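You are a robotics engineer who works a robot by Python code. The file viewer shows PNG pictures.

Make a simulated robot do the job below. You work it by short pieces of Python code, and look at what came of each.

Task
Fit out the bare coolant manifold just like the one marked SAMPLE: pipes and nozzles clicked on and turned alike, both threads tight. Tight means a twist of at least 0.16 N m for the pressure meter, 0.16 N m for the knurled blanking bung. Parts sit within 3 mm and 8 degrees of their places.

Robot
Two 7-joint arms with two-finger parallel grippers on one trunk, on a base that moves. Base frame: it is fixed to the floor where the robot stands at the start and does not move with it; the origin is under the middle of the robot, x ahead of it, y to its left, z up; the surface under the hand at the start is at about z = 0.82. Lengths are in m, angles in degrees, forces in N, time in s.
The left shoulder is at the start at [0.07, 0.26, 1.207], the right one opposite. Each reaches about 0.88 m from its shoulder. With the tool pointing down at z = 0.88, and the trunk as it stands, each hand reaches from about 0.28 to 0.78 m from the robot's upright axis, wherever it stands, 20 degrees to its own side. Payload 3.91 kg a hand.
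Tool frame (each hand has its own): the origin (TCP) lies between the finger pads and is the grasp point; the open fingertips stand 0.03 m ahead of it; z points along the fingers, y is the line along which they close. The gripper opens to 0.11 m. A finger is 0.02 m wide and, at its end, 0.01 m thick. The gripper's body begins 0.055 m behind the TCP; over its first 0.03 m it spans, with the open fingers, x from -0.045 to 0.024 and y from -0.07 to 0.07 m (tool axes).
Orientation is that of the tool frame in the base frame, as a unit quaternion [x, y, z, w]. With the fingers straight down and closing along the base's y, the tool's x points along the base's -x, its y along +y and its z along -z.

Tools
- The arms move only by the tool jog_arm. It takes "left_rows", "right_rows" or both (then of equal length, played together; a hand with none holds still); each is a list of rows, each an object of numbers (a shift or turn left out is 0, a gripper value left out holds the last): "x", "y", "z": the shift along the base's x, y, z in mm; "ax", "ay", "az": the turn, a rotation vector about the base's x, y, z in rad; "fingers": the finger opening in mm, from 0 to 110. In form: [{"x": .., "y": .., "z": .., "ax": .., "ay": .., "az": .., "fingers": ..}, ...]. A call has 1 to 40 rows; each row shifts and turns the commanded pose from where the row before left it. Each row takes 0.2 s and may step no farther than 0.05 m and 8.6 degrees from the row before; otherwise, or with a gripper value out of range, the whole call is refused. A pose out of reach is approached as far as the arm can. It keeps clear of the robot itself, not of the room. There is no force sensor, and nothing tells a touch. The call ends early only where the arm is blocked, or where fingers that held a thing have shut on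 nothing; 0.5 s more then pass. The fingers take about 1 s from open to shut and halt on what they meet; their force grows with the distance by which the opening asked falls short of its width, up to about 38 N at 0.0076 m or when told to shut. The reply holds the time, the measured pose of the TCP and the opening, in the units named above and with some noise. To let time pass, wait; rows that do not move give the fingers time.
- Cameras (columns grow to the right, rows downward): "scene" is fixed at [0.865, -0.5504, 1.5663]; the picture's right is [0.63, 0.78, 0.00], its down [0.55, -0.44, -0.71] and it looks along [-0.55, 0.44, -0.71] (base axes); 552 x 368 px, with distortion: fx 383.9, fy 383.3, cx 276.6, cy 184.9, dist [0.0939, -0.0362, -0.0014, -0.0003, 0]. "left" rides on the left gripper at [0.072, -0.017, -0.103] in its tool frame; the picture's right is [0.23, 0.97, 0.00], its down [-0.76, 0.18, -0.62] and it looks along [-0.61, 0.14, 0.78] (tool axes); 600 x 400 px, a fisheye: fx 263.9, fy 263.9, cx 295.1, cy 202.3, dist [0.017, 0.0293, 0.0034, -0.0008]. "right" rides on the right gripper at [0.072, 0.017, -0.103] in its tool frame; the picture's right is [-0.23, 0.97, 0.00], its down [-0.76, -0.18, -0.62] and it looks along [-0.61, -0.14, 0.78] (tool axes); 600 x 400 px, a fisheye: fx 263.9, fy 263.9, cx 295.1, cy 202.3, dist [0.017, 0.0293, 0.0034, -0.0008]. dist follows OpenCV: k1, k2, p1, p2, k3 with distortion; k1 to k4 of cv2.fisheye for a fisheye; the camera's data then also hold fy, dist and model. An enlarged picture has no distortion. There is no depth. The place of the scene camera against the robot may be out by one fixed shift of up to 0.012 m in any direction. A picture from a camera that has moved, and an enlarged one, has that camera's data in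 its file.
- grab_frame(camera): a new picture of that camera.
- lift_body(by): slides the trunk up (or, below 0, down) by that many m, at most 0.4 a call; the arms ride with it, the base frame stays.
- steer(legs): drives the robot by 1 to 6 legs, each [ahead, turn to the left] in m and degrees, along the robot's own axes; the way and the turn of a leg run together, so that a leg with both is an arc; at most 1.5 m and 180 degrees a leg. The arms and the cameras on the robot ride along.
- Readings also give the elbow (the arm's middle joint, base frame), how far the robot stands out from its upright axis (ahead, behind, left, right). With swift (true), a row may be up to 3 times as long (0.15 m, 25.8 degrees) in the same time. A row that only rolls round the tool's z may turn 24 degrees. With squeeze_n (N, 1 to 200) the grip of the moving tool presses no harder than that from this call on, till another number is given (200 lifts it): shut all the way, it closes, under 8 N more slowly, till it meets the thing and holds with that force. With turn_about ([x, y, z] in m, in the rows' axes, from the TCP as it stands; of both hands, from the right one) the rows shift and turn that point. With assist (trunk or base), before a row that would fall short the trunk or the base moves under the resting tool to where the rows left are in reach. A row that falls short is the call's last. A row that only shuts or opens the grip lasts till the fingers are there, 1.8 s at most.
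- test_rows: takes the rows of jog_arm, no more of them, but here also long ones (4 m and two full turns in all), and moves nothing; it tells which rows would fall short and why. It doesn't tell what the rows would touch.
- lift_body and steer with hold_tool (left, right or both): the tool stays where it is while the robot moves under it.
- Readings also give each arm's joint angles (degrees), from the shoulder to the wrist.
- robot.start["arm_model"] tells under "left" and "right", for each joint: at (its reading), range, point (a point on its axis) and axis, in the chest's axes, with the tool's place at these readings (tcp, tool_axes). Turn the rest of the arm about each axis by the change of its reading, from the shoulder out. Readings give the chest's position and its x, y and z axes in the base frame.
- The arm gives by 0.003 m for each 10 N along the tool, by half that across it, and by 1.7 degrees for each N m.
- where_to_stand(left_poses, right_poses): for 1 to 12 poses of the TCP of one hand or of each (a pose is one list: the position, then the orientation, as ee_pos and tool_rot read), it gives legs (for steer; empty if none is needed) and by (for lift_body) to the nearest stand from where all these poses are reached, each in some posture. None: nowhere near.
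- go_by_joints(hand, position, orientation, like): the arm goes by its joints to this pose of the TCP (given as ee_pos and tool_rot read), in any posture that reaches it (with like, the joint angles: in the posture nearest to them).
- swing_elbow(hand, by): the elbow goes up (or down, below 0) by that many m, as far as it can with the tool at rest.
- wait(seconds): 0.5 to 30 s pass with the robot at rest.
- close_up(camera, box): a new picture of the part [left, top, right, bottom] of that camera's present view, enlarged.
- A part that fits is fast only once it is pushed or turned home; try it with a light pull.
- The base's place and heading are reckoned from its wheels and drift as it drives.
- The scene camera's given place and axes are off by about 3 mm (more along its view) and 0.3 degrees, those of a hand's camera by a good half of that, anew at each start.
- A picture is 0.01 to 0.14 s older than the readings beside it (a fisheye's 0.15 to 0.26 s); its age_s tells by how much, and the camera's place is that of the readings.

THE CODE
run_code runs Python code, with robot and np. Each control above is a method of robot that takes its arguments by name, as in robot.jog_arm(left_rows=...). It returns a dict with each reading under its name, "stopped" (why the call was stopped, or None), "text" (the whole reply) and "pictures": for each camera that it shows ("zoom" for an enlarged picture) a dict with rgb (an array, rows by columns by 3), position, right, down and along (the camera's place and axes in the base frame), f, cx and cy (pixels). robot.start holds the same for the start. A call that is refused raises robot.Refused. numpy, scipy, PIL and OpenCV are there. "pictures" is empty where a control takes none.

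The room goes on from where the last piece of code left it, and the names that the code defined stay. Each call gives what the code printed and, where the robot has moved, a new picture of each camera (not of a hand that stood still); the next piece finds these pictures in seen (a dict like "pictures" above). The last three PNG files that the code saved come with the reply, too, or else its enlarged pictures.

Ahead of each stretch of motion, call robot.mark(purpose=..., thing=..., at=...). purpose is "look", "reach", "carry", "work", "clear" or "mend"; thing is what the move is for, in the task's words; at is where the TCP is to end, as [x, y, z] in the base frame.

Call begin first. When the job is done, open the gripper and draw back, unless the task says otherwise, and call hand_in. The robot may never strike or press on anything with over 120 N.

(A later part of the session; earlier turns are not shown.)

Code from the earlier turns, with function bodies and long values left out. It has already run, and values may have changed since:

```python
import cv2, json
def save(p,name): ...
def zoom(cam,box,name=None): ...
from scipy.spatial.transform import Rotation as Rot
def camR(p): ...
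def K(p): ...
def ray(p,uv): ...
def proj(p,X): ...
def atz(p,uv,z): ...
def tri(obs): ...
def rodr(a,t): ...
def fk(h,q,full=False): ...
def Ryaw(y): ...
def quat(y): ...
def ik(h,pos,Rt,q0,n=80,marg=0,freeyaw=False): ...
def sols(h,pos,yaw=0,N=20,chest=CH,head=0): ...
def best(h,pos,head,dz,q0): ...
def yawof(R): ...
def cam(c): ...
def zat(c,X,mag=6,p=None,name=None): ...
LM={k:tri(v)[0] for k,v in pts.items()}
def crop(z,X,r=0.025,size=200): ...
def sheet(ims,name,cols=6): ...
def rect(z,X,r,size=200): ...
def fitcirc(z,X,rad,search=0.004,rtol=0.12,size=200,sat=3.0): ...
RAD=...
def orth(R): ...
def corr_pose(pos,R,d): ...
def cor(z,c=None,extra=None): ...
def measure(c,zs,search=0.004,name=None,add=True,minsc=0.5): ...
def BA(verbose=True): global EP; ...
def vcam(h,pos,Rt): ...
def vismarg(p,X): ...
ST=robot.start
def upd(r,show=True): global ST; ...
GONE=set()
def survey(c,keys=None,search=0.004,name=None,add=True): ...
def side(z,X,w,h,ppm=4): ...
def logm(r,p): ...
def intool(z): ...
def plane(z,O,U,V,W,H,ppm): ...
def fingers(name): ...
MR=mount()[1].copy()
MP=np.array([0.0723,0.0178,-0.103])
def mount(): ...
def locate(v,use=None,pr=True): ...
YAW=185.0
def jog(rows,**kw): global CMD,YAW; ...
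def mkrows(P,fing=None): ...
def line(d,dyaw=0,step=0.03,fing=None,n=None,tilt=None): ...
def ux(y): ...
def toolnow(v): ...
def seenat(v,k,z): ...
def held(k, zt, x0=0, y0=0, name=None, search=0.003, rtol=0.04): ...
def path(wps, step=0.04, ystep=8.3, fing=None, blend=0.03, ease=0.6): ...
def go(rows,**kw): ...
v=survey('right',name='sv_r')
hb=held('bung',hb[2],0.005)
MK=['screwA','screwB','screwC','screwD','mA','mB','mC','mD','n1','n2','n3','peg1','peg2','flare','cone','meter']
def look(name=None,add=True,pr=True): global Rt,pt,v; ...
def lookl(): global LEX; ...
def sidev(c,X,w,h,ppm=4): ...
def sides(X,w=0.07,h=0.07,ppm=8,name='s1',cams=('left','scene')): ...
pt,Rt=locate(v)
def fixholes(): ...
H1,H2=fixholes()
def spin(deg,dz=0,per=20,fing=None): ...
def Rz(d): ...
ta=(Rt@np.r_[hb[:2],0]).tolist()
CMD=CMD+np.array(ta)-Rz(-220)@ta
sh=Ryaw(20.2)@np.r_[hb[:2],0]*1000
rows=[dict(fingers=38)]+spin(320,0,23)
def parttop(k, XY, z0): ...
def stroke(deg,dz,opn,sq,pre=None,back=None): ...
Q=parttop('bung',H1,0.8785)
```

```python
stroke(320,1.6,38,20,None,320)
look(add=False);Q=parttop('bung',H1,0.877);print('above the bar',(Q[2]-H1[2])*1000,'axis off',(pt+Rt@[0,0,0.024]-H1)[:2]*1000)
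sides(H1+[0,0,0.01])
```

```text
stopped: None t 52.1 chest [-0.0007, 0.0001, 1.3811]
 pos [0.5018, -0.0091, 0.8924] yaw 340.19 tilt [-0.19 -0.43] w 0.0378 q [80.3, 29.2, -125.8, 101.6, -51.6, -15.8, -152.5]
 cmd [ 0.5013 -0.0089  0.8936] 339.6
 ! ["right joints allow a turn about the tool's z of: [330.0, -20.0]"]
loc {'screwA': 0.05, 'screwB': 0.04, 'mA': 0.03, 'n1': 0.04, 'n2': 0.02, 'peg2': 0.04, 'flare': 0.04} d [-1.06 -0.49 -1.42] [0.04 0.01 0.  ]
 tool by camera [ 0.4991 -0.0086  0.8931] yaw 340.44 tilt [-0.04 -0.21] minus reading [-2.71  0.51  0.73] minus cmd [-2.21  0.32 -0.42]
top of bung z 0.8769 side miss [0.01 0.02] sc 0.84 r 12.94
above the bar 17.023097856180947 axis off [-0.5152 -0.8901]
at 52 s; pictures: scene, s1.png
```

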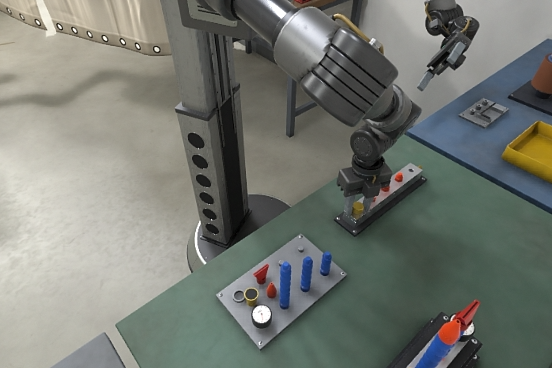

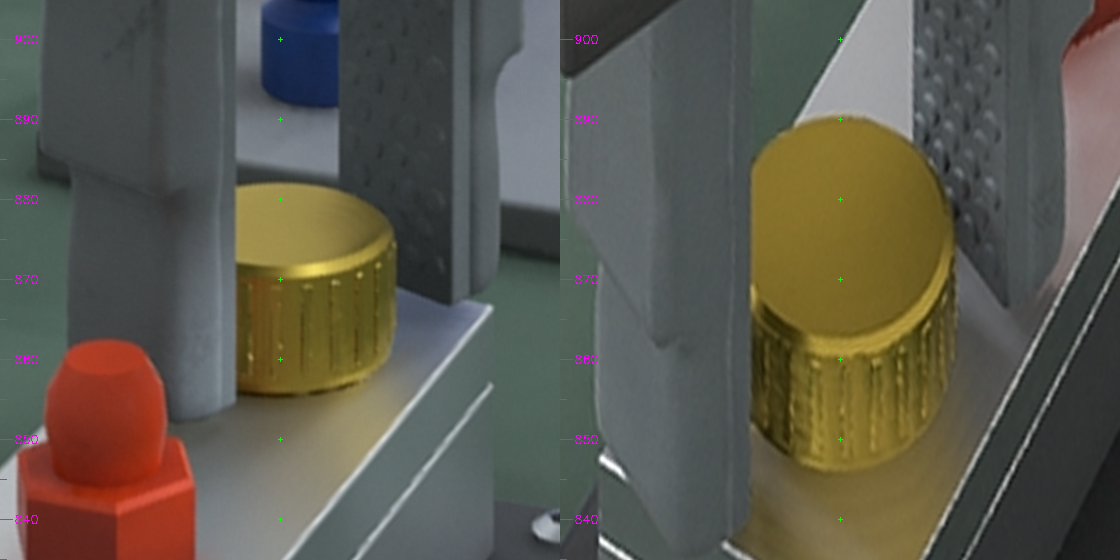

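```python
KN=[]
def knurl(lbl=''):
    p=cor(cam('right'),'right');R_=camR(p)@MR.T;X=p['position']+R_@(np.array([0.005,0,0.022])-MP)
    z=intool(zat('right',X,5,p))
    a,zz=np.meshgrid(np.radians(np.linspace(-45,75,960)),np.linspace(0.014,0.034,140))
    P=np.c_[0.0142*np.cos(a).ravel(),0.0142*np.sin(a).ravel()-0.0002,zz.ravel()]
    uv=proj(z,P).astype(np.float32).reshape(140,960,2);im=cv2.remap(z['rgb'],uv[...,0],uv[...,1],cv2.INTER_CUBIC)
    im=np.clip(im*1.6,0,255).astype(np.uint8);cv2.putText(im,lbl,(2,14),0,0.5,(255,0,255));KN.append(im);sheet(KN[-6:],'kn.png',1)
def lag():
    R_=Rot.from_quat(ST['right_tool_rot']).as_matrix();Rc=orth(camR(cor(cam('right'),'right')))@MR.T
    f=lambda R:(yawof(R)-YAW+180)%360-180
    print('  yaw lag: reading %.2f cam-reading %.2f vision %.2f'%(f(R_),f(Rc),f(Rt)))
lag();knurl('start')
jog([dict(x=0.3,y=0.5,z=0.4),dict(fingers=0)]+spin(-170,-0.85,22)+[dict(),dict()],squeeze_n=20)
look(add=False);lag();knurl('170');Q=parttop('bung',H1,0.876);print('above the bar',(Q[2]-H1[2])*1000)
jog(spin(-37,-0.15,12)+[dict(),dict()])
look(add=False);lag();knurl('207');Q=parttop('bung',H1,0.876);print('above the bar',(Q[2]-H1[2])*1000)
```

```text
yaw lag: reading 0.57 cam-reading 0.81 vision 0.82
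stopped: None t 55.4 chest [-0.0006, -0.0002, 1.3805]
 pos [0.5023, -0.0076, 0.8924] yaw 170.60 tilt [0.12 0.1 ] w 0.027 q [66.7, 34.7, -101.0, 99.6, -68.4, -22.8, 9.7]
 cmd [ 0.5016 -0.0084  0.8931] 169.6
 ! ["right joints allow a turn about the tool's z of: [160.0, -190.0]"]
loc {'screwB': 0.03, 'mA': 0.04, 'mB': 0.01, 'mD': 0.03, 'n1': 0.03, 'n2': 0.03, 'n3': 0.04, 'peg1': 0.06} d [ 0.5  -0.04  0.62] [ 0.01  0.15 -0.17]
 tool by camera [ 0.5011 -0.0085  0.8935] yaw 170.85 tilt [-0.09  0.16] minus reading [-1.22 -0.94  1.1 ] minus cmd [-0.52 -0.12  0.39]
  yaw lag: reading 0.98 cam-reading 1.00 vision 1.23
top of bung z 0.8760 side miss [-0.   -0.01] sc 0.84 r 12.97
above the bar 16.09509345101823
stopped: None t 56.7 chest [-0.0008, -0.0004, 1.3804]
 pos [0.5018, -0.0079, 0.892] yaw 133.33 tilt [ 0.11 -0.05] w 0.027 q [63.4, 35.0, -95.5, 99.0, -72.2, -24.6, 45.9]
 cmd [ 0.5016 -0.0084  0.893 ] 132.6
 ! ["right joints allow a turn about the tool's z of: [130.0, -230.0]"]
loc {'mA': 0.08, 'mB': 0.08} d [ 0.09  0.32 -1.02] [ 0.01  0.06 -0.05]
 tool by camera [ 0.5003 -0.0087  0.8928] yaw 133.46 tilt [ 0.02 -0.15] minus reading [-1.52 -0.84  0.84] minus cmd [-1.32 -0.32 -0.11]
  yaw lag: reading 0.71 cam-reading 0.77 vision 0.84
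top of bung z 0.8760 side miss [0.13 0.07] sc 0.73 r 12.94
above the bar 16.056856729719126
at 57 s; pictures: scene, right, kn.png
```

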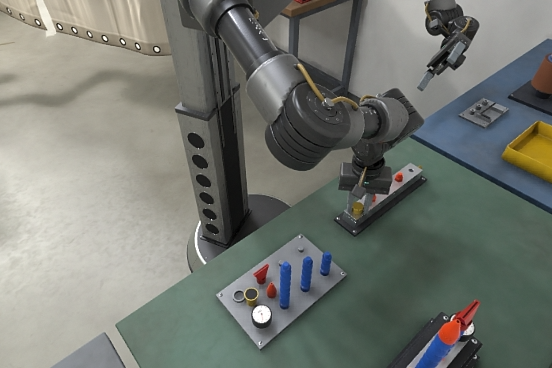

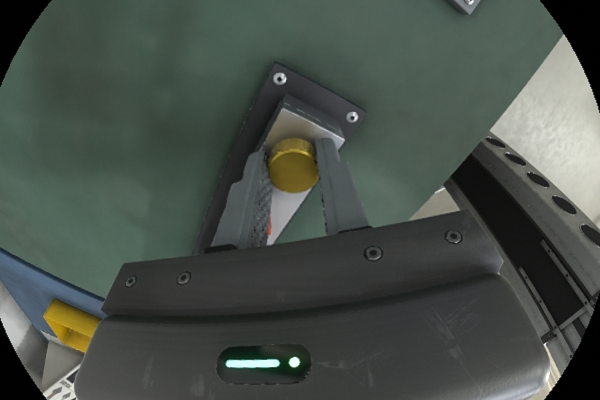

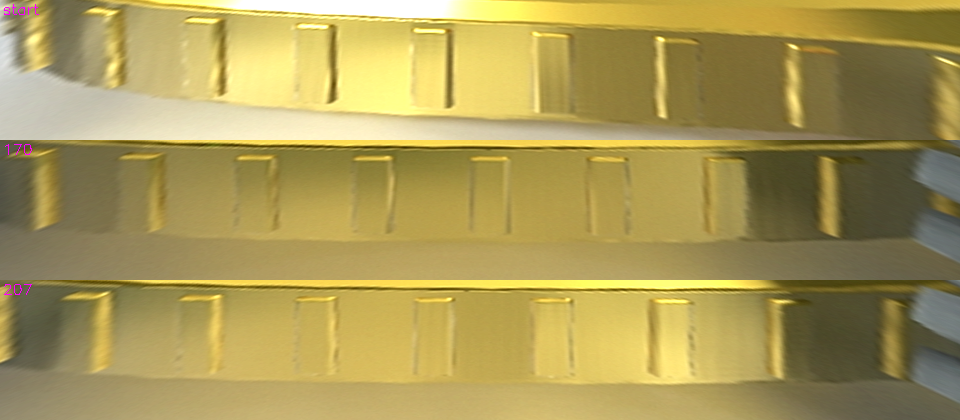

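```python
def yawpix():
    vv=survey('right',['mA','mB','mC','mD'],add=False);o={}
    for k,d in vv['obs'].items():
        d=MR@d;P=MP+d*((pt[2]-LM[k][2])-MP[2])/d[2];o[k]=P[:2]
    out=[]
    for a,b in (('mA','mB'),('mC','mD')):
        if a in o and b in o: out.append(np.degrees(np.arctan2(*(o[b]-o[a])[::-1])))
    print('  screws in tool',{k:(x*1000).round(2) for k,x in o.items()},np.round(out,3))
yawpix()
jog([dict(fingers=0)]+[dict(az=np.radians(-5))]*4+[dict(),dict()],squeeze_n=200)
look(add=False);lag();knurl('227 full');yawpix()
jog([dict(fingers=38),dict(),dict()])
look(add=False);lag();knurl('open');yawpix();Q=parttop('bung',H1,0.876);print('above the bar',(Q[2]-H1[2])*1000)
sides(H1+[0,0,0.01])
```

```text
screws in tool {'mA': array([ 5.19, 40.94]), 'mB': array([40.63,  0.46])} [-48.802]
stopped: None t 58.2 chest [-0.0006, -0.0004, 1.3809]
 pos [0.5007, -0.0071, 0.892] yaw 113.92 tilt [-0.12 -0.19] w 0.0266 q [64.5, 34.7, -97.5, 99.0, -71.1, -23.9, 65.9]
 cmd [ 0.5016 -0.0084  0.893 ] 112.6
 ! ["right joints allow a turn about the tool's z of: [110.0, -250.0]"]
loc {'mA': 0.02, 'mB': 0.01} d [ 0.51 -0.03 -0.32] [0.01 0.03 0.02]
 tool by camera [ 0.4997 -0.0086  0.8931] yaw 113.97 tilt [-0.09 -0.16] minus reading [-0.95 -1.5   1.08] minus cmd [-1.85 -0.19  0.13]
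  yaw lag: reading 1.31 cam-reading 1.35 vision 1.35
  screws in tool {'mA': array([18.99, 36.39]), 'mB': array([ 38.78, -13.72])} [-68.452]
stopped: None t 59.2 chest [-0.0006, -0.0003, 1.3809]
 pos [0.5011, -0.0066, 0.8918] yaw 113.10 tilt [-0.06 -0.1 ] w 0.0377 q [64.4, 34.7, -97.3, 98.9, -71.1, -23.9, 66.5]
 cmd [ 0.5016 -0.0084  0.893 ] 112.6
 ! ["right joints allow a turn about the tool's z of: [110.0, -250.0]"]
loc {'mA': 0.01, 'mB': 0.0} d [ 0.79 -0.16 -0.2 ] [0.01 0.05 0.02]
 tool by camera [ 0.5003 -0.0081  0.8929] yaw 113.22 tilt [-0.22 -0.22] minus reading [-0.79 -1.5   1.06] minus cmd [-1.29  0.31 -0.09]
  yaw lag: reading 0.48 cam-reading 0.60 vision 0.61
  screws in tool {'mA': array([19.73, 36.68]), 'mB': array([ 38.84, -13.69])} [-69.226]
top of bung z 0.8761 side miss [0.23 0.04] sc 0.75 r 12.96
above the bar 16.221946529521247
at 59 s; pictures: scene, right, kn.png, s1.png
```

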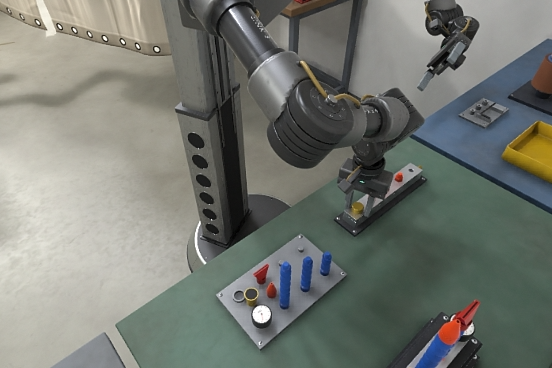

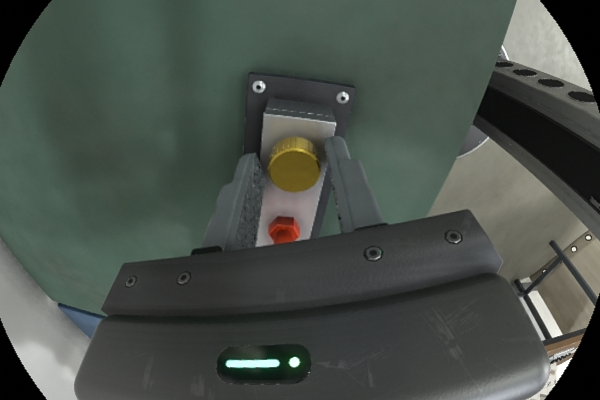

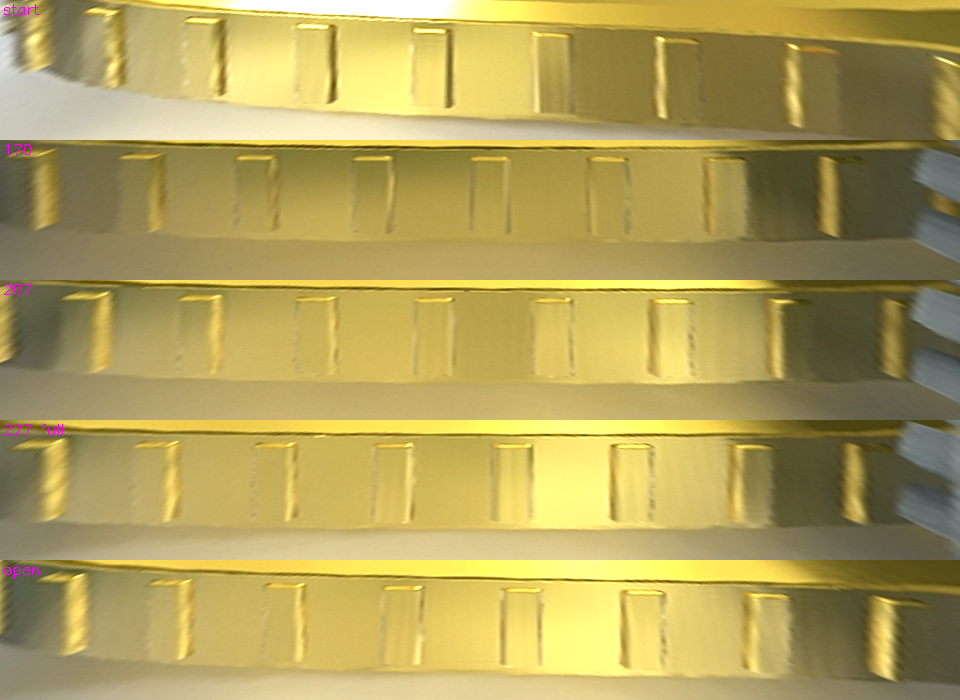

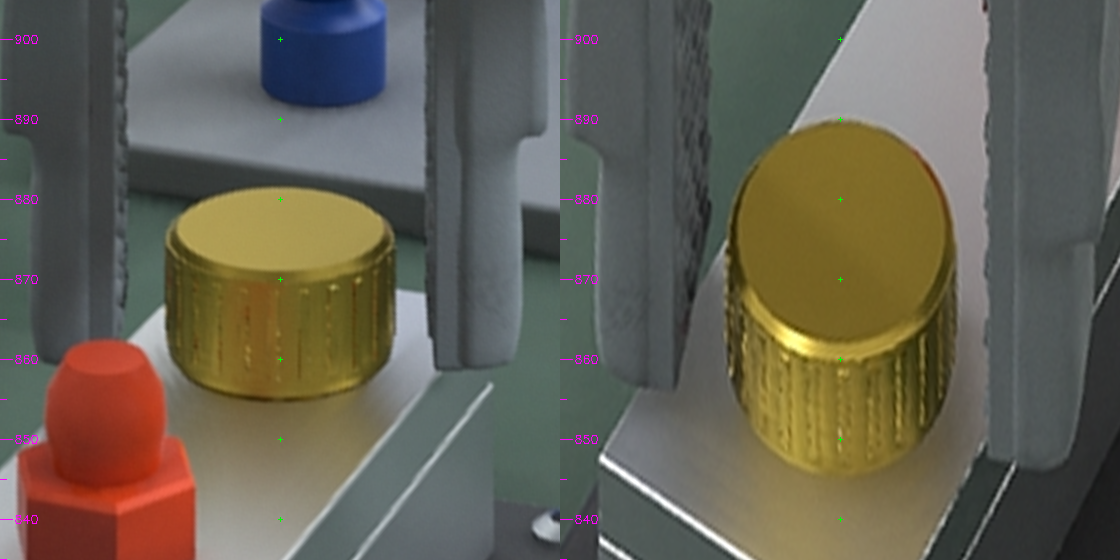

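```python
y0=yawof(Rt)%360;y1=226.
grasp=LM['meter']+[0,0,0.0125];end=grasp+[0,0,0.03]
rows=path([np.r_[pt,y0],np.r_[pt+[0,0,0.045],y0],[0.535,-0.25,1.035,y1-15],np.r_[end[:2],1.03,y1],np.r_[end,y1]],blend=0.035)
for r_ in rows[2:]: r_['fingers']=47
print(path.P.round(3))
robot.mark(purpose='reach',thing='pressure meter',at=grasp.tolist())
go(rows+[dict(),dict()])
MK+=['short','mid','long']
look('sv_r');print(end-pt)
```

```text
[[  0.5    -0.008   0.893 113.224]
 [  0.5    -0.008   0.91  113.224]
 [  0.502  -0.019   0.938 117.462]
 [  0.505  -0.039   0.95  125.528]
 [  0.508  -0.058   0.958 133.593]
 [  0.51   -0.078   0.966 141.658]
 [  0.513  -0.098   0.974 149.724]
 [  0.516  -0.118   0.982 157.789]
 [  0.519  -0.138   0.99  165.854]
 [  0.522  -0.158   0.998 173.92 ]
 [  0.525  -0.178   1.006 181.985]
 [  0.528  -0.198   1.014 190.051]
 [  0.53   -0.218   1.022 198.116]
 [  0.535  -0.241   1.029 206.181]
 [  0.543  -0.273   1.034 214.076]
 [  0.556  -0.31    1.032 219.542]
 [  0.569  -0.344   1.023 224.551]
 [  0.572  -0.355   0.988 226.   ]
 [  0.572  -0.355   0.949 226.   ]
 [  0.572  -0.355   0.921 226.   ]
 [  0.572  -0.355   0.91  226.   ]]
stopped: None t 63.7 chest [-0.0005, -0.0004, 1.3806]
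 pos [0.5734, -0.3541, 0.9083] yaw 225.65 tilt [-0.15  0.06] w 0.0468 q [72.6, 77.1, -115.6, 93.8, -47.7, -6.3, -92.6]
 cmd [ 0.5736 -0.3549  0.9099] 225.4
 ! ["right joints allow a turn about the tool's z of: [270.0, -80.0]"]
loc {'screwA': 0.05, 'screwB': 0.03, 'screwD': 0.02, 'peg2': 0.04, 'meter': 0.03, 'mid': 0.03, 'long': 0.02} d [-0.5   0.47  0.11] [ 0.04 -0.01 -0.05]
 tool by camera [ 0.5724 -0.3544  0.9087] yaw 225.86 tilt [-0.1   0.07] minus reading [-1.   -0.32  0.39] minus cmd [-1.16  0.45 -1.21]
[-0.0001 -0.0001  0.0011]
at 64 s; pictures: scene, right, sv_r.png
```

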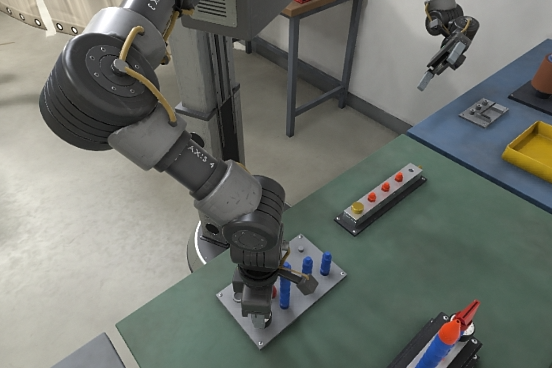

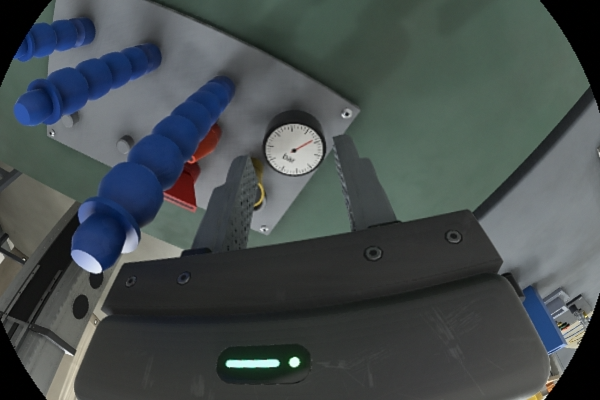

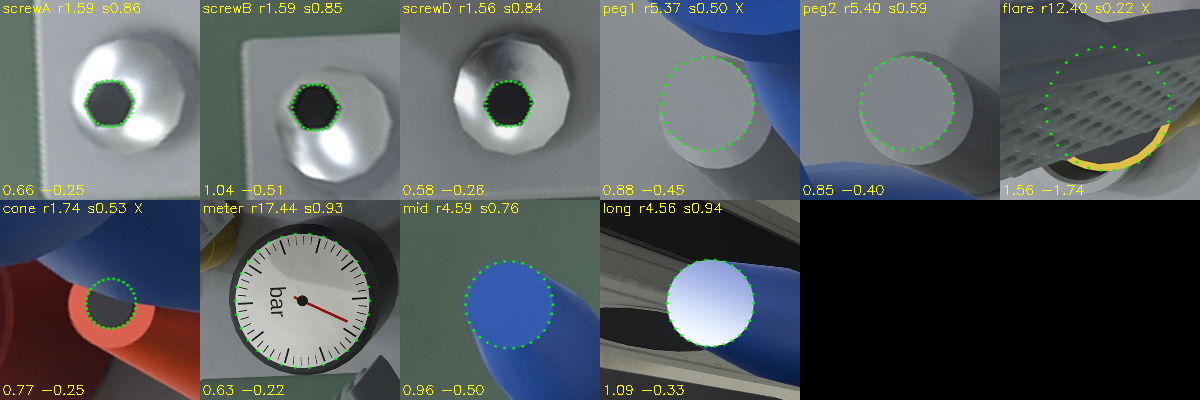

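```python
jog(line(grasp-pt,0,0.014)+[dict(),dict(fingers=0),dict()],squeeze_n=28)
GONE.add('meter');look()
hm=held('meter',pt[2]-LM['meter'][2],name='h')
y0=yawof(Rt)%360;tipm=hm+[0,0,0.0387]
for y1 in (335.,345.):
    end=H2+[0,0,0.008]-Ryaw(y1)@tipm
    rows=path([np.r_[pt,y0],np.r_[pt[:2],0.92,y0],[pt[0]-0.004,pt[1]-0.004,1.0,y0],[0.515,-0.31,1.01,y0+15],np.r_[end[:2],0.985,y1],np.r_[end,y1]],blend=0.035)
    print(len(rows),robot.test_rows(right_rows=rows+[dict(z=-14),dict(az=np.radians(-160)),dict(az=np.radians(-160)),dict(az=np.radians(160)),dict(az=np.radians(160))])['text'])
print(path.P.round(3))
```

```text
stopped: None t 65.8 chest [-0.0007, -0.0004, 1.3806]
 pos [0.5739, -0.3542, 0.8803] yaw 225.65 tilt [-0.15  0.06] w 0.0391 q [68.5, 74.2, -116.2, 89.9, -43.0, -5.5, -93.0]
 cmd [ 0.5734 -0.355   0.881 ] 225.4
 ! ["right joints allow a turn about the tool's z of: [270.0, -80.0]"]
loc {'screwB': 0.01, 'screwD': 0.02, 'peg2': 0.04} d [-0.91  0.16  0.64] [-0.02 -0.02  0.01]
 tool by camera [ 0.5725 -0.3543  0.8812] yaw 225.84 tilt [-0.11  0.07] minus reading [-1.43 -0.11  0.91] minus cmd [-0.97  0.7   0.18]
held meter [-0.27 -0.31 13.9 ] r 17.46 sc 0.95 by size [-0.44 -0.36 14.17]
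21 every row is in reach
21 every row is in reach
[[  0.572  -0.354   0.881 225.837]
 [  0.572  -0.354   0.899 225.837]
 [  0.572  -0.355   0.932 225.837]
 [  0.57   -0.357   0.971 225.896]
 [  0.553  -0.344   1.001 230.294]
 [  0.527  -0.317   1.008 238.309]
 [  0.514  -0.282   1.009 246.425]
 [  0.512  -0.243   1.007 254.234]
 [  0.51   -0.204   1.005 262.02 ]
 [  0.508  -0.165   1.003 269.806]
 [  0.506  -0.126   1.001 277.592]
 [  0.504  -0.087   0.999 285.378]
 [  0.503  -0.048   0.997 293.163]
 [  0.501  -0.009   0.996 300.949]
 [  0.499   0.03    0.994 308.735]
 [  0.497   0.069   0.992 316.521]
 [  0.495   0.108   0.99  324.307]
 [  0.493   0.147   0.988 332.092]
 [  0.491   0.186   0.986 339.864]
 [  0.49    0.212   0.96  344.901]
 [  0.49    0.212   0.932 345.   ]
 [  0.49    0.212   0.921 345.   ]]
at 66 s; pictures: scene, right, h.png
```

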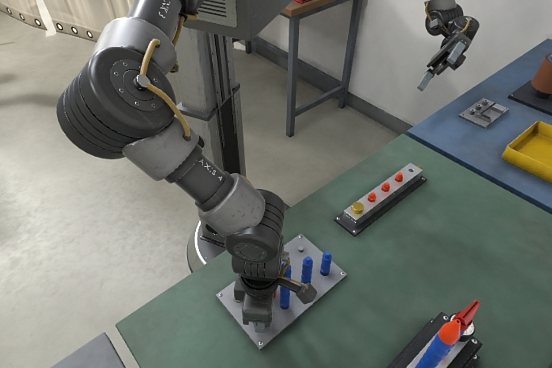

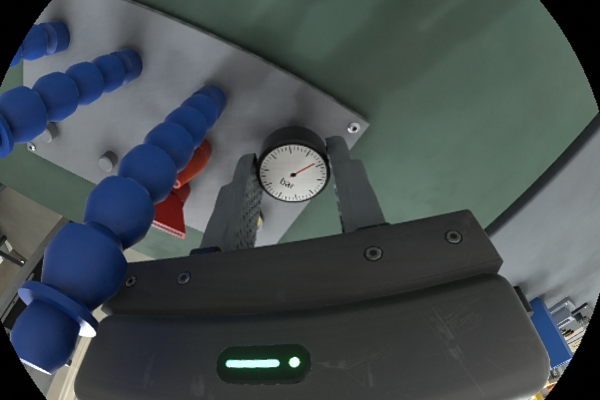

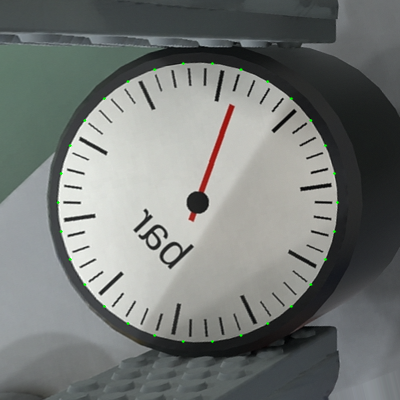

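```python
y1=343.;end=H2+[0,0,0.008]-Ryaw(y1)@tipm
rows=path([np.r_[pt,y0],np.r_[pt[:2],0.92,y0],[pt[0]-0.002,pt[1]-0.004,1.025,y0],[0.518,-0.30,1.035,y0+15],np.r_[end[:2],0.975,y1],np.r_[end,y1]],blend=0.035)
robot.mark(purpose='carry',thing='pressure meter',at=(end-[0,0,0.008]).tolist())
go(rows+[dict(),dict()])
look('sv_r');hm=held('meter',hm[2]);tipm=hm+[0,0,0.0387]
print('tip - hole',(pt+Rt@tipm-H2)*1000)
sides(H2+[0,0,0.018])
```

```text
stopped: None t 70.8 chest [-0.0003, 0.0023, 1.3791]
 pos [0.4921, 0.2121, 0.9194] yaw 342.98 tilt [-0.13 -0.1 ] w 0.0391 q [79.5, -0.5, -116.6, 68.1, -61.6, -0.2, -153.9]
 cmd [0.4912 0.2114 0.9203] 342.6
 ! ["right joints allow a turn about the tool's z of: [340.0, -30.0]"]
loc {'screwB': 0.06, 'mA': 0.02, 'mC': 0.08, 'mD': 0.04, 'n1': 0.09, 'n2': 0.06, 'peg2': 0.1, 'flare': 0.06, 'mid': 0.03} d [-0.79 -0.02 -0.3 ] [-0.02 -0.01 -0.03]
 tool by camera [0.4912 0.2107 0.9197] yaw 343.17 tilt [-0.11  0.03] minus reading [-0.91 -1.41  0.32] minus cmd [-0.04 -0.68 -0.6 ]
held meter [-0.21 -0.3  13.9 ] r 17.46 sc 0.95 by size [-0.39 -0.35 14.19]
tip - hole [ 0.7759 -1.3234  7.2122]
at 71 s; pictures: scene, right, sv_r.png, s1.png
```

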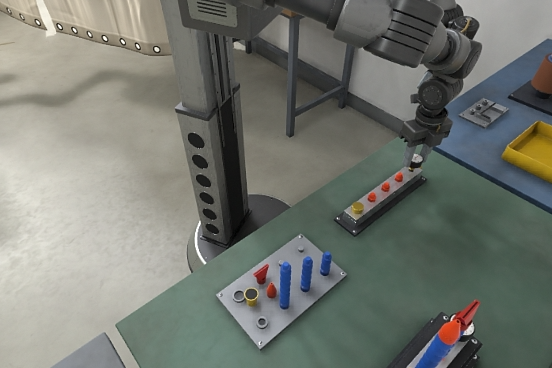

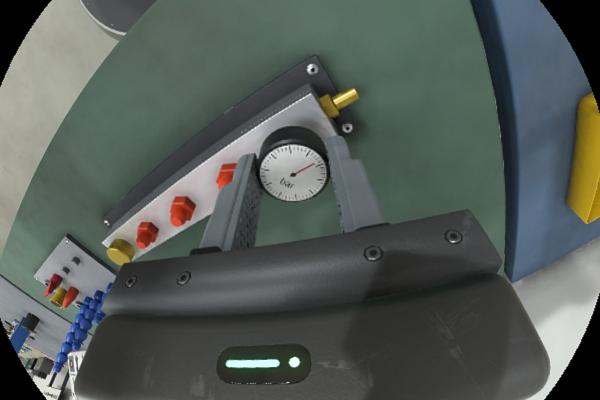

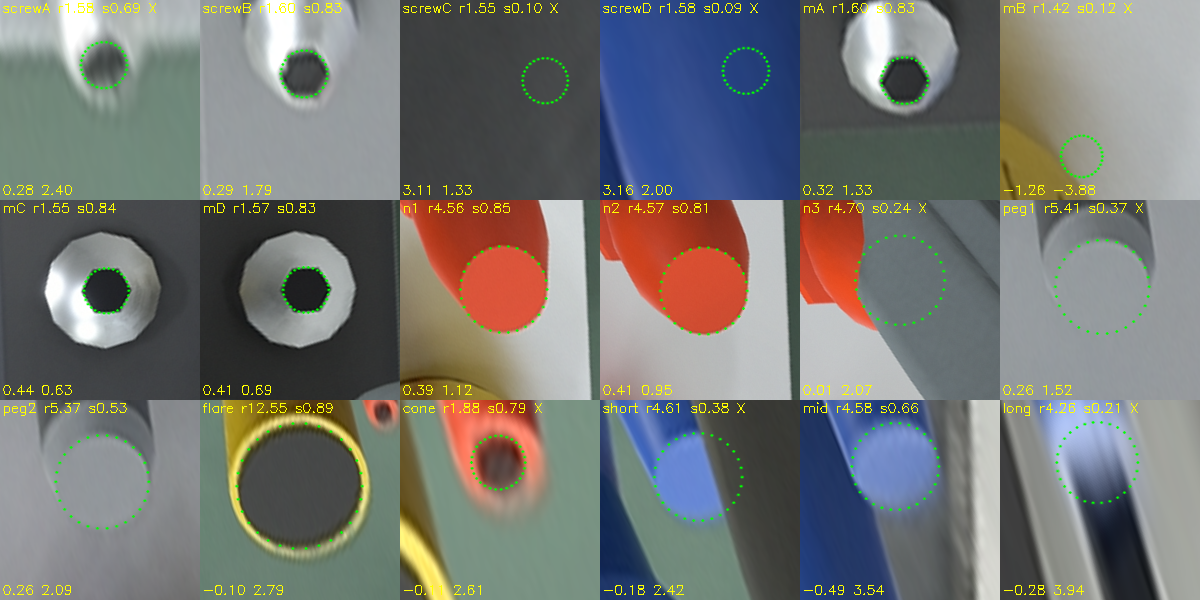

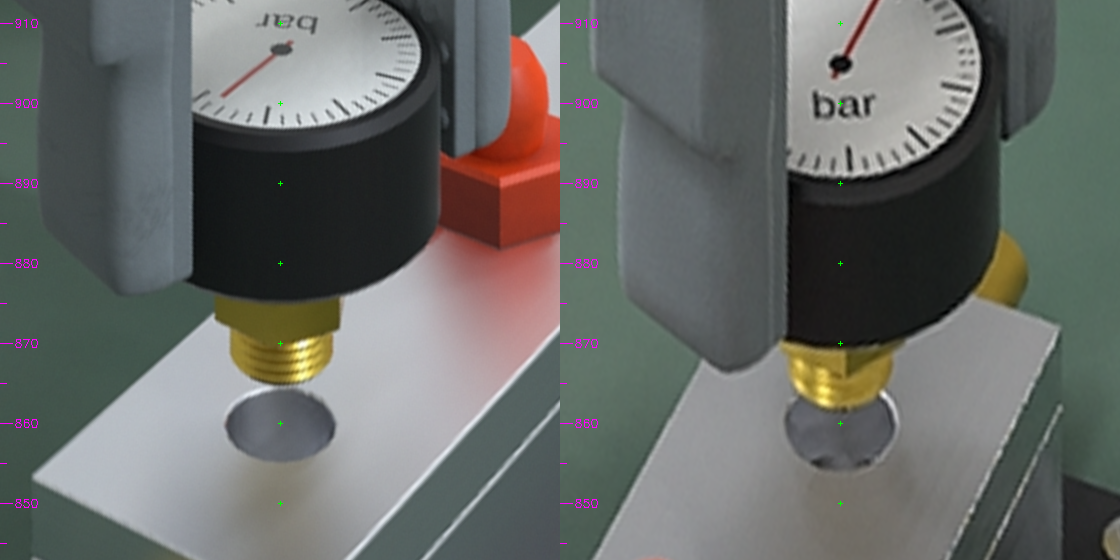

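```python
e=H2+[0,0,0.0012]-(pt+Rt@tipm)
jog(line(e,0,0.005)+[dict(),dict()])
look(add=False);e=(H2-(pt+Rt@tipm))*1000;print('to go',e)
sides(H2+[0,0,0.018],name='s0')
assert np.hypot(*e[:2])<0.7
robot.mark(purpose='work',thing='pressure meter',at=(H2+[0,0,0.046]).tolist())
jog([dict(x=e[0],y=e[1],z=e[2]*0.6),dict(z=e[2]*0.4-2.0),dict()]+spin(-320,-1.3,22)+[dict(),dict(),dict()])
look(add=False);h2=held('meter',hm[2]);print('tip - hole',(pt+Rt@tipm-H2)*1000)
Q=parttop('meter',H2,0.897);print('above the bar',(Q[2]-H2[2])*1000)
sides(H2+[0,0,0.018])
```

```text
stopped: None t 71.6 chest [0.0005, 0.0, 1.3807]
 pos [0.492, 0.214, 0.9134] yaw 342.98 tilt [-0.23  0.03] w 0.0391 q [78.9, -1.2, -117.0, 66.7, -61.2, 0.0, -154.4]
 cmd [0.4905 0.2127 0.9143] 342.6
 ! ["right joints allow a turn about the tool's z of: [340.0, -30.0]"]
loc {'screwB': 0.05, 'mA': 0.07, 'mC': 0.1, 'mD': 0.04, 'n1': 0.1, 'n2': 0.04, 'peg2': 0.04, 'flare': 0.06, 'mid': 0.01} d [-0.05 -0.49  0.14] [-0.01 -0.   -0.05]
 tool by camera [0.4903 0.2131 0.914 ] yaw 343.08 tilt [-0.16 -0.03] minus reading [-1.69 -0.92  0.55] minus cmd [-0.14  0.38 -0.35]
to go [ 0.1486 -1.0086 -1.4484]
Traceback (most recent call last):
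  File "code43", line 6, in <module>
    assert np.hypot(*e[:2])<0.7
           ^^^^^^^^^^^^^^^^^^^^
AssertionError
at 72 s; pictures: scene, right, s0.png
```

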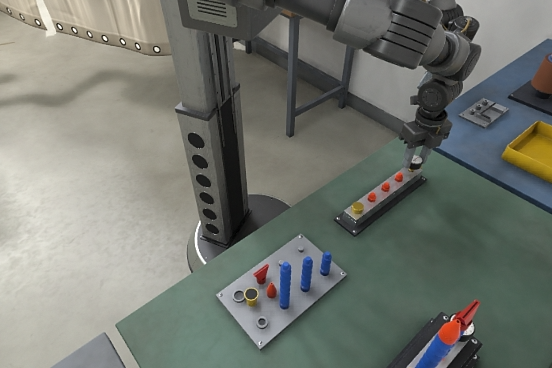

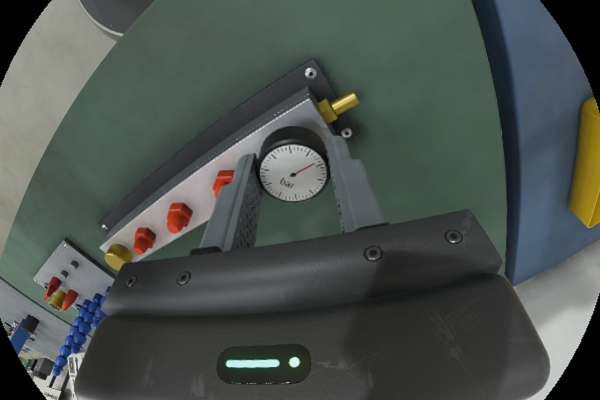

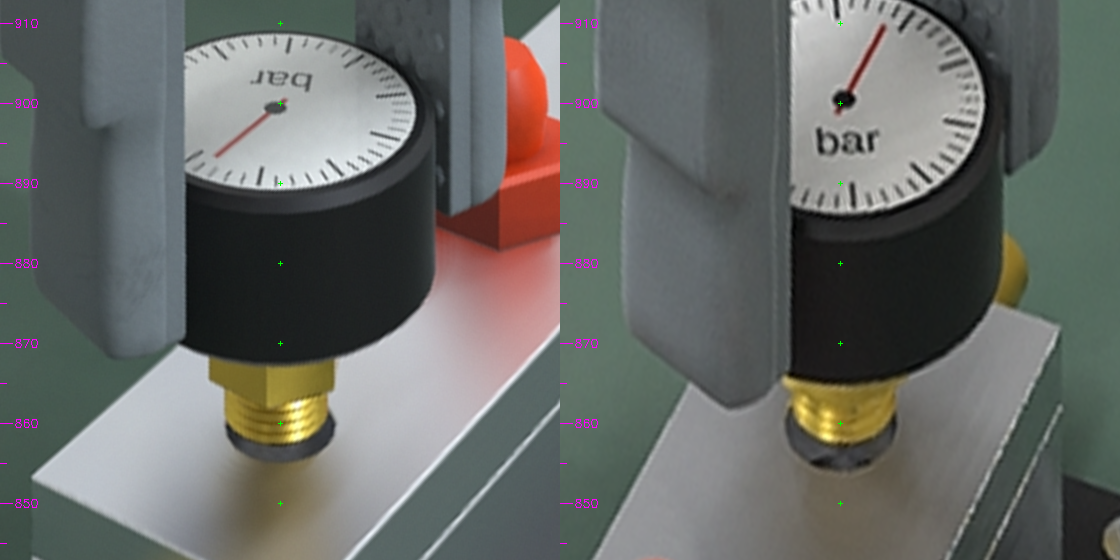

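```python
robot.mark(purpose='work',thing='pressure meter',at=(H2+[0,0,0.046]).tolist())
jog([dict(x=e[0],y=e[1],z=-0.8),dict(z=-1.5),dict(z=-1.7),dict()]+spin(-320,-1.3,22)+[dict(),dict(),dict()])
look(add=False);h2=held('meter',hm[2]);print('tip - hole',(pt+Rt@tipm-H2)*1000)
Q=parttop('meter',H2,0.897);print('above the bar',(Q[2]-H2[2])*1000)
sides(H2+[0,0,0.018])
```

```text
stopped: None t 76.3 chest [0.0005, -0.0003, 1.38]
 pos [0.4919, 0.2138, 0.9101] yaw 23.07 tilt [-0.07 -0.25] w 0.0391 q [68.3, 1.2, -93.8, 60.1, -75.3, -16.5, 152.4]
 cmd [0.4906 0.2117 0.909 ] 22.6
 ! ["right joints allow a turn about the tool's z of: [20.0, -350.0]"]
loc {'mA': 0.05, 'mC': 0.03, 'n1': 0.03, 'n2': 0.05, 'n3': 0.04} d [-1.46 -1.08 -1.16] [ 0.03 -0.06 -0.07]
 tool by camera [0.49   0.212  0.9092] yaw 23.24 tilt [ 0.01 -0.11] minus reading [-1.9  -1.81 -0.94] minus cmd [-0.6   0.3   0.15]
held meter [-0.19 -0.3  13.9 ] r 17.46 sc 0.95 by size [-0.37 -0.34 14.19]
tip - hole [-0.1038 -0.0039 -3.3459]
top of meter z 0.8951 side miss [-0.01  0.08] sc 0.95 r 17.48
above the bar 35.167912011289324
at 76 s; pictures: scene, right, s1.png
```

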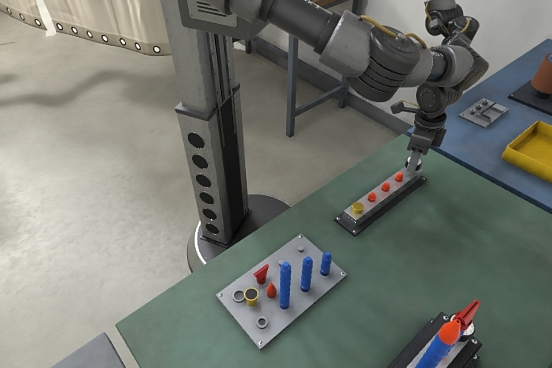

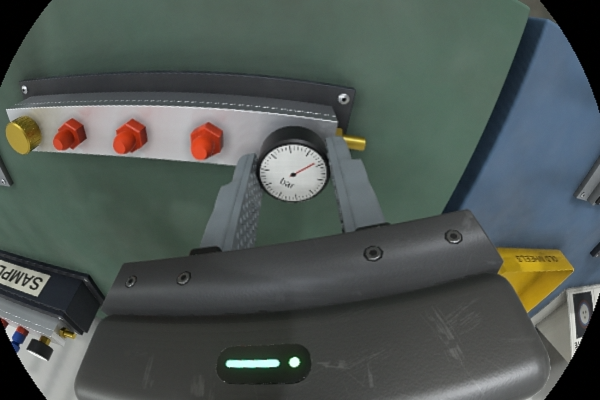

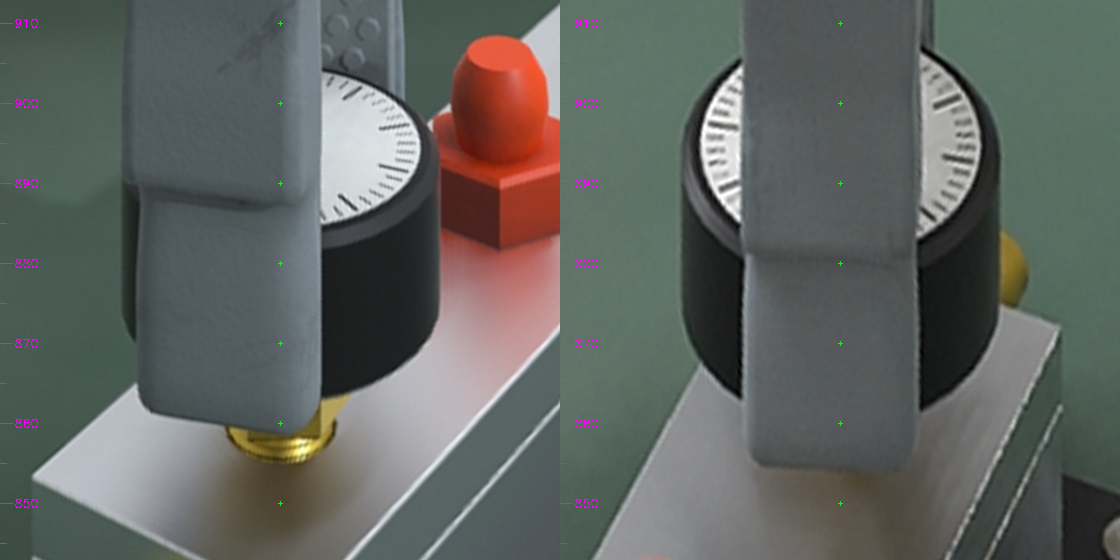

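```python
def needle(Q):
    z=cor(zat('right',Q,2.5),'right',v['d']);im=rect(z,Q,0.018,400).astype(float)
    m=(im[...,0]>1.6*im[...,1])&(im[...,0]>1.6*im[...,2])&(im[...,0]>50);yy,xx=np.nonzero(m);x=xx-199.5;y=199.5-yy;k=np.hypot(x,y)<170
    x,y=x[k],y[k];u=np.linalg.svd(np.c_[x-x.mean(),y-y.mean()],full_matrices=False)[2][0]
    if u@[x.mean(),y.mean()]<0:u=-u
    a=np.degrees(np.arctan2(u[1],u[0]));print('  needle %.2f, to the hand %.2f'%(a%360,(a-yawof(Rt))%360));return a
def mstate(z0):
    global Q
    look(add=False,pr=False);Q=parttop('meter',H2,z0);print('  above the bar %.2f'%((Q[2]-H2[2])*1000),'axis off',(pt+Rt@[0,0,0.024]-H2)[:2]*1000);needle(Q);lag()
needle(Q);lag()
jog([dict(fingers=48)]+spin(320,0,23)+[dict()])
jog([dict(fingers=0)]+spin(-320,-1.2,22)+[dict(),dict()],squeeze_n=20)
mstate(0.894)
```

```text
needle 132.89, to the hand 109.65
  yaw lag: reading 0.51 cam-reading 0.66 vision 0.68
stopped: None t 80.3 chest [0.0006, 0.0, 1.3797]
 pos [0.4913, 0.2137, 0.9084] yaw 343.32 tilt [0.13 0.1 ] w 0.0477 q [84.4, -5.2, -132.4, 69.7, -48.3, 7.9, -145.2]
 cmd [0.4906 0.2117 0.909 ] 342.6
 ! ["right joints allow a turn about the tool's z of: [340.0, -30.0]"]
stopped: None t 84.9 chest [0.0001, -0.0004, 1.3796]
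 pos [0.4899, 0.212, 0.9065] yaw 22.73 tilt [0. 0.] w 0.0388 q [66.4, 1.4, -89.7, 59.3, -77.2, -19.9, 150.7]
 cmd [0.4906 0.2117 0.9078] 22.6
 ! ["right joints allow a turn about the tool's z of: [20.0, -350.0]"]
top of meter z 0.8940 side miss [-0.01  0.08] sc 0.95 r 17.50
  above the bar 34.04 axis off [-0.9597  0.0112]
  needle 172.53, to the hand 149.45
  yaw lag: reading 0.18 cam-reading 0.53 vision 0.53
at 85 s; pictures: scene, 928_zoom.png, 930_zoom.png, 932_zoom.png
```

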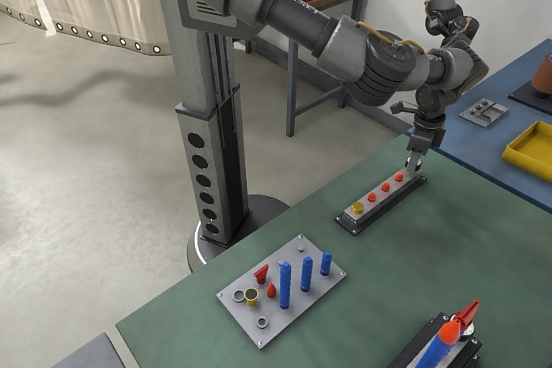

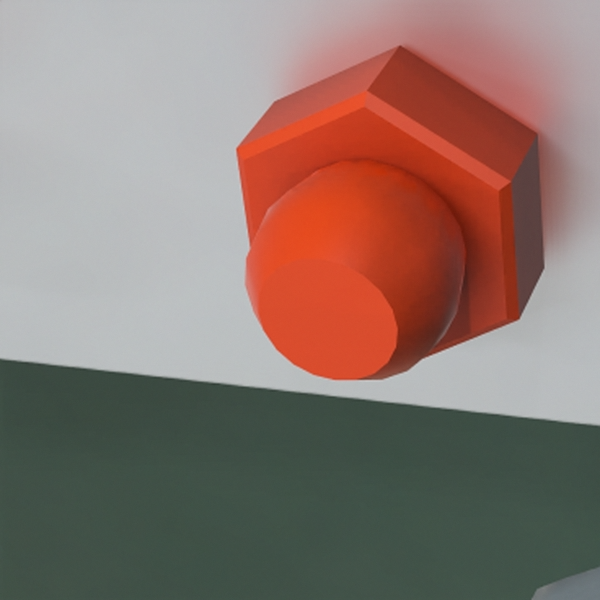

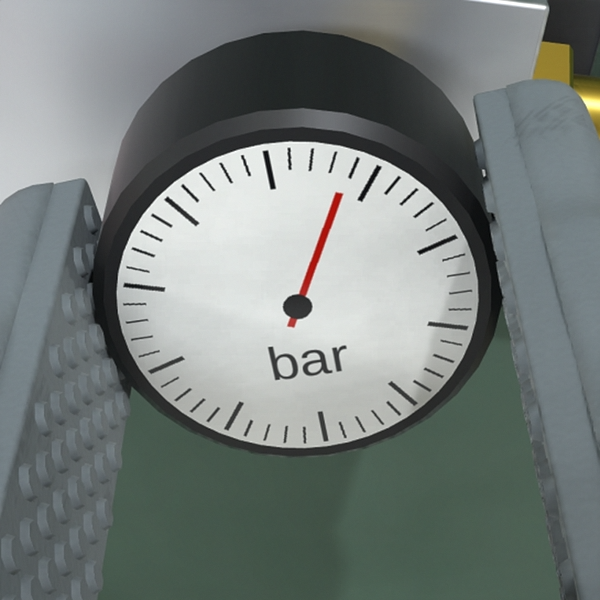

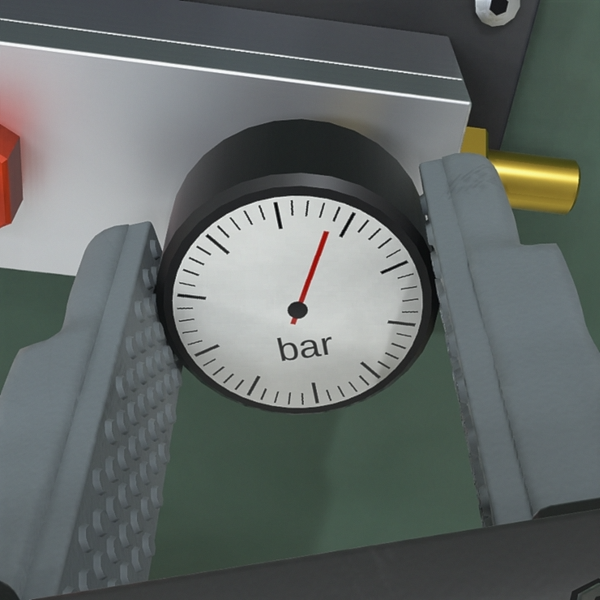

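```python
jog([dict(fingers=48)]+spin(320,0,23)+[dict()])
jog([dict(fingers=0)]+spin(-320,-1.2,22)+[dict(),dict()],squeeze_n=20)
mstate(0.8928)
sides(H2+[0,0,0.018])
```

```text
stopped: None t 89.0 chest [0.0003, 0.0005, 1.3802]
 pos [0.4909, 0.2123, 0.9075] yaw 343.20 tilt [0.24 0.08] w 0.0478 q [83.9, -4.9, -131.4, 69.4, -49.3, 7.3, -145.9]
 cmd [0.4906 0.2117 0.9078] 342.6
 ! ["right joints allow a turn about the tool's z of: [340.0, -30.0]"]
stopped: None t 93.6 chest [0.0003, 0.0006, 1.3801]
 pos [0.4905, 0.2124, 0.9052] yaw 23.43 tilt [ 0.02 -0.11] w 0.0388 q [66.1, 1.4, -89.6, 59.0, -77.0, -20.3, 149.8]
 cmd [0.4906 0.2117 0.9066] 22.6
 ! ["right joints allow a turn about the tool's z of: [30.0, -350.0]"]
top of meter z 0.8927 side miss [-0.    0.02] sc 0.95 r 17.46
  above the bar 32.81 axis off [-0.6574  0.091 ]
  needle 212.78, to the hand 189.29
  yaw lag: reading 0.87 cam-reading 0.89 vision 0.94
at 94 s; pictures: scene, s1.png
```

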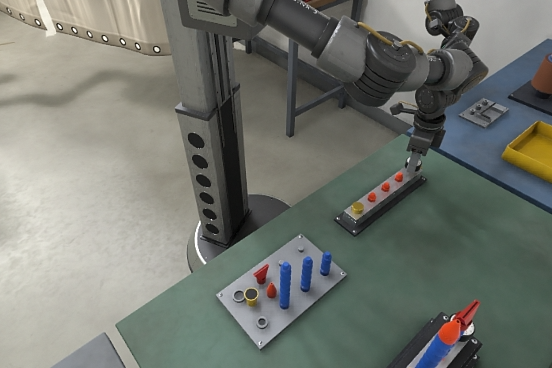

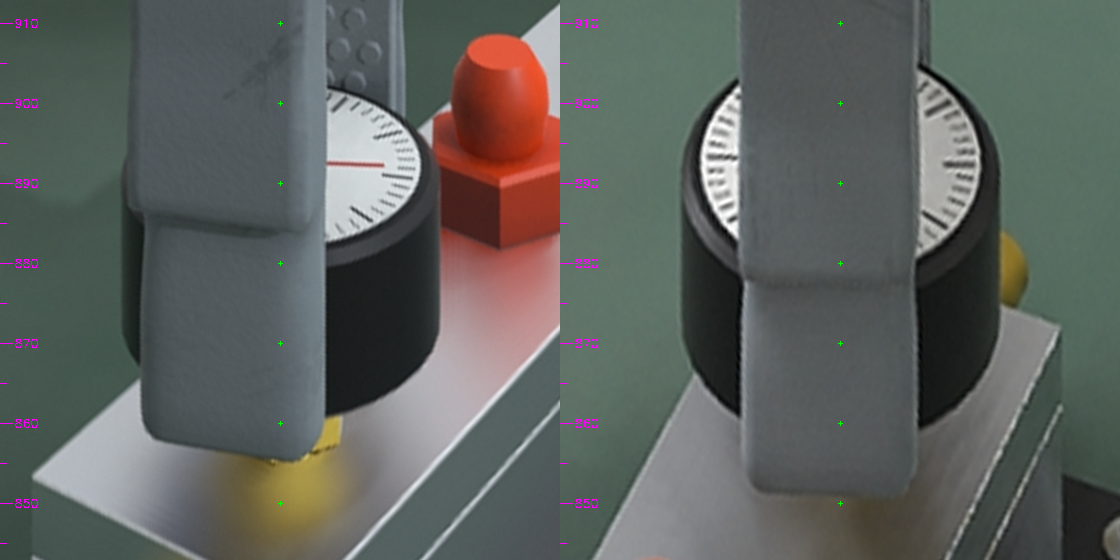

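```python
jog([dict(fingers=48)]+spin(290,0,23)+[dict()])
jog([dict(fingers=0)]+spin(-160,-0.3,20)+[dict(),dict()],squeeze_n=26)
mstate(0.8922);print('expected needle if free',(212.78-160)%360)
sides(H2+[0,0,0.018])
```

```text
stopped: None t 97.7 chest [0.0004, 0.0006, 1.3799]
 pos [0.4912, 0.2127, 0.9048] yaw 313.33 tilt [0.2  0.17] w 0.0477 q [82.5, -4.3, -128.7, 68.3, -51.7, 5.8, -118.1]
 cmd [0.4906 0.2117 0.9066] 312.6
 ! ["right joints allow a turn about the tool's z of: [320.0, -60.0]"]
stopped: None t 101.0 chest [0.0003, 0.0005, 1.3797]
 pos [0.4904, 0.2129, 0.9058] yaw 153.87 tilt [0.16 0.2 ] w 0.0385 q [69.5, 1.2, -97.6, 61.1, -72.9, -14.1, 23.2]
 cmd [0.4906 0.2117 0.9063] 152.6
 ! ["right joints allow a turn about the tool's z of: [160.0, -220.0]"]
top of meter z 0.8925 side miss [-0.01 -0.01] sc 0.93 r 17.44
  above the bar 32.64 axis off [ 0.1144 -0.3627]
  needle 92.54, to the hand 298.50
  yaw lag: reading 1.32 cam-reading 1.44 vision 1.48
expected needle if free 52.78
at 101 s; pictures: scene, right, s1.png
```

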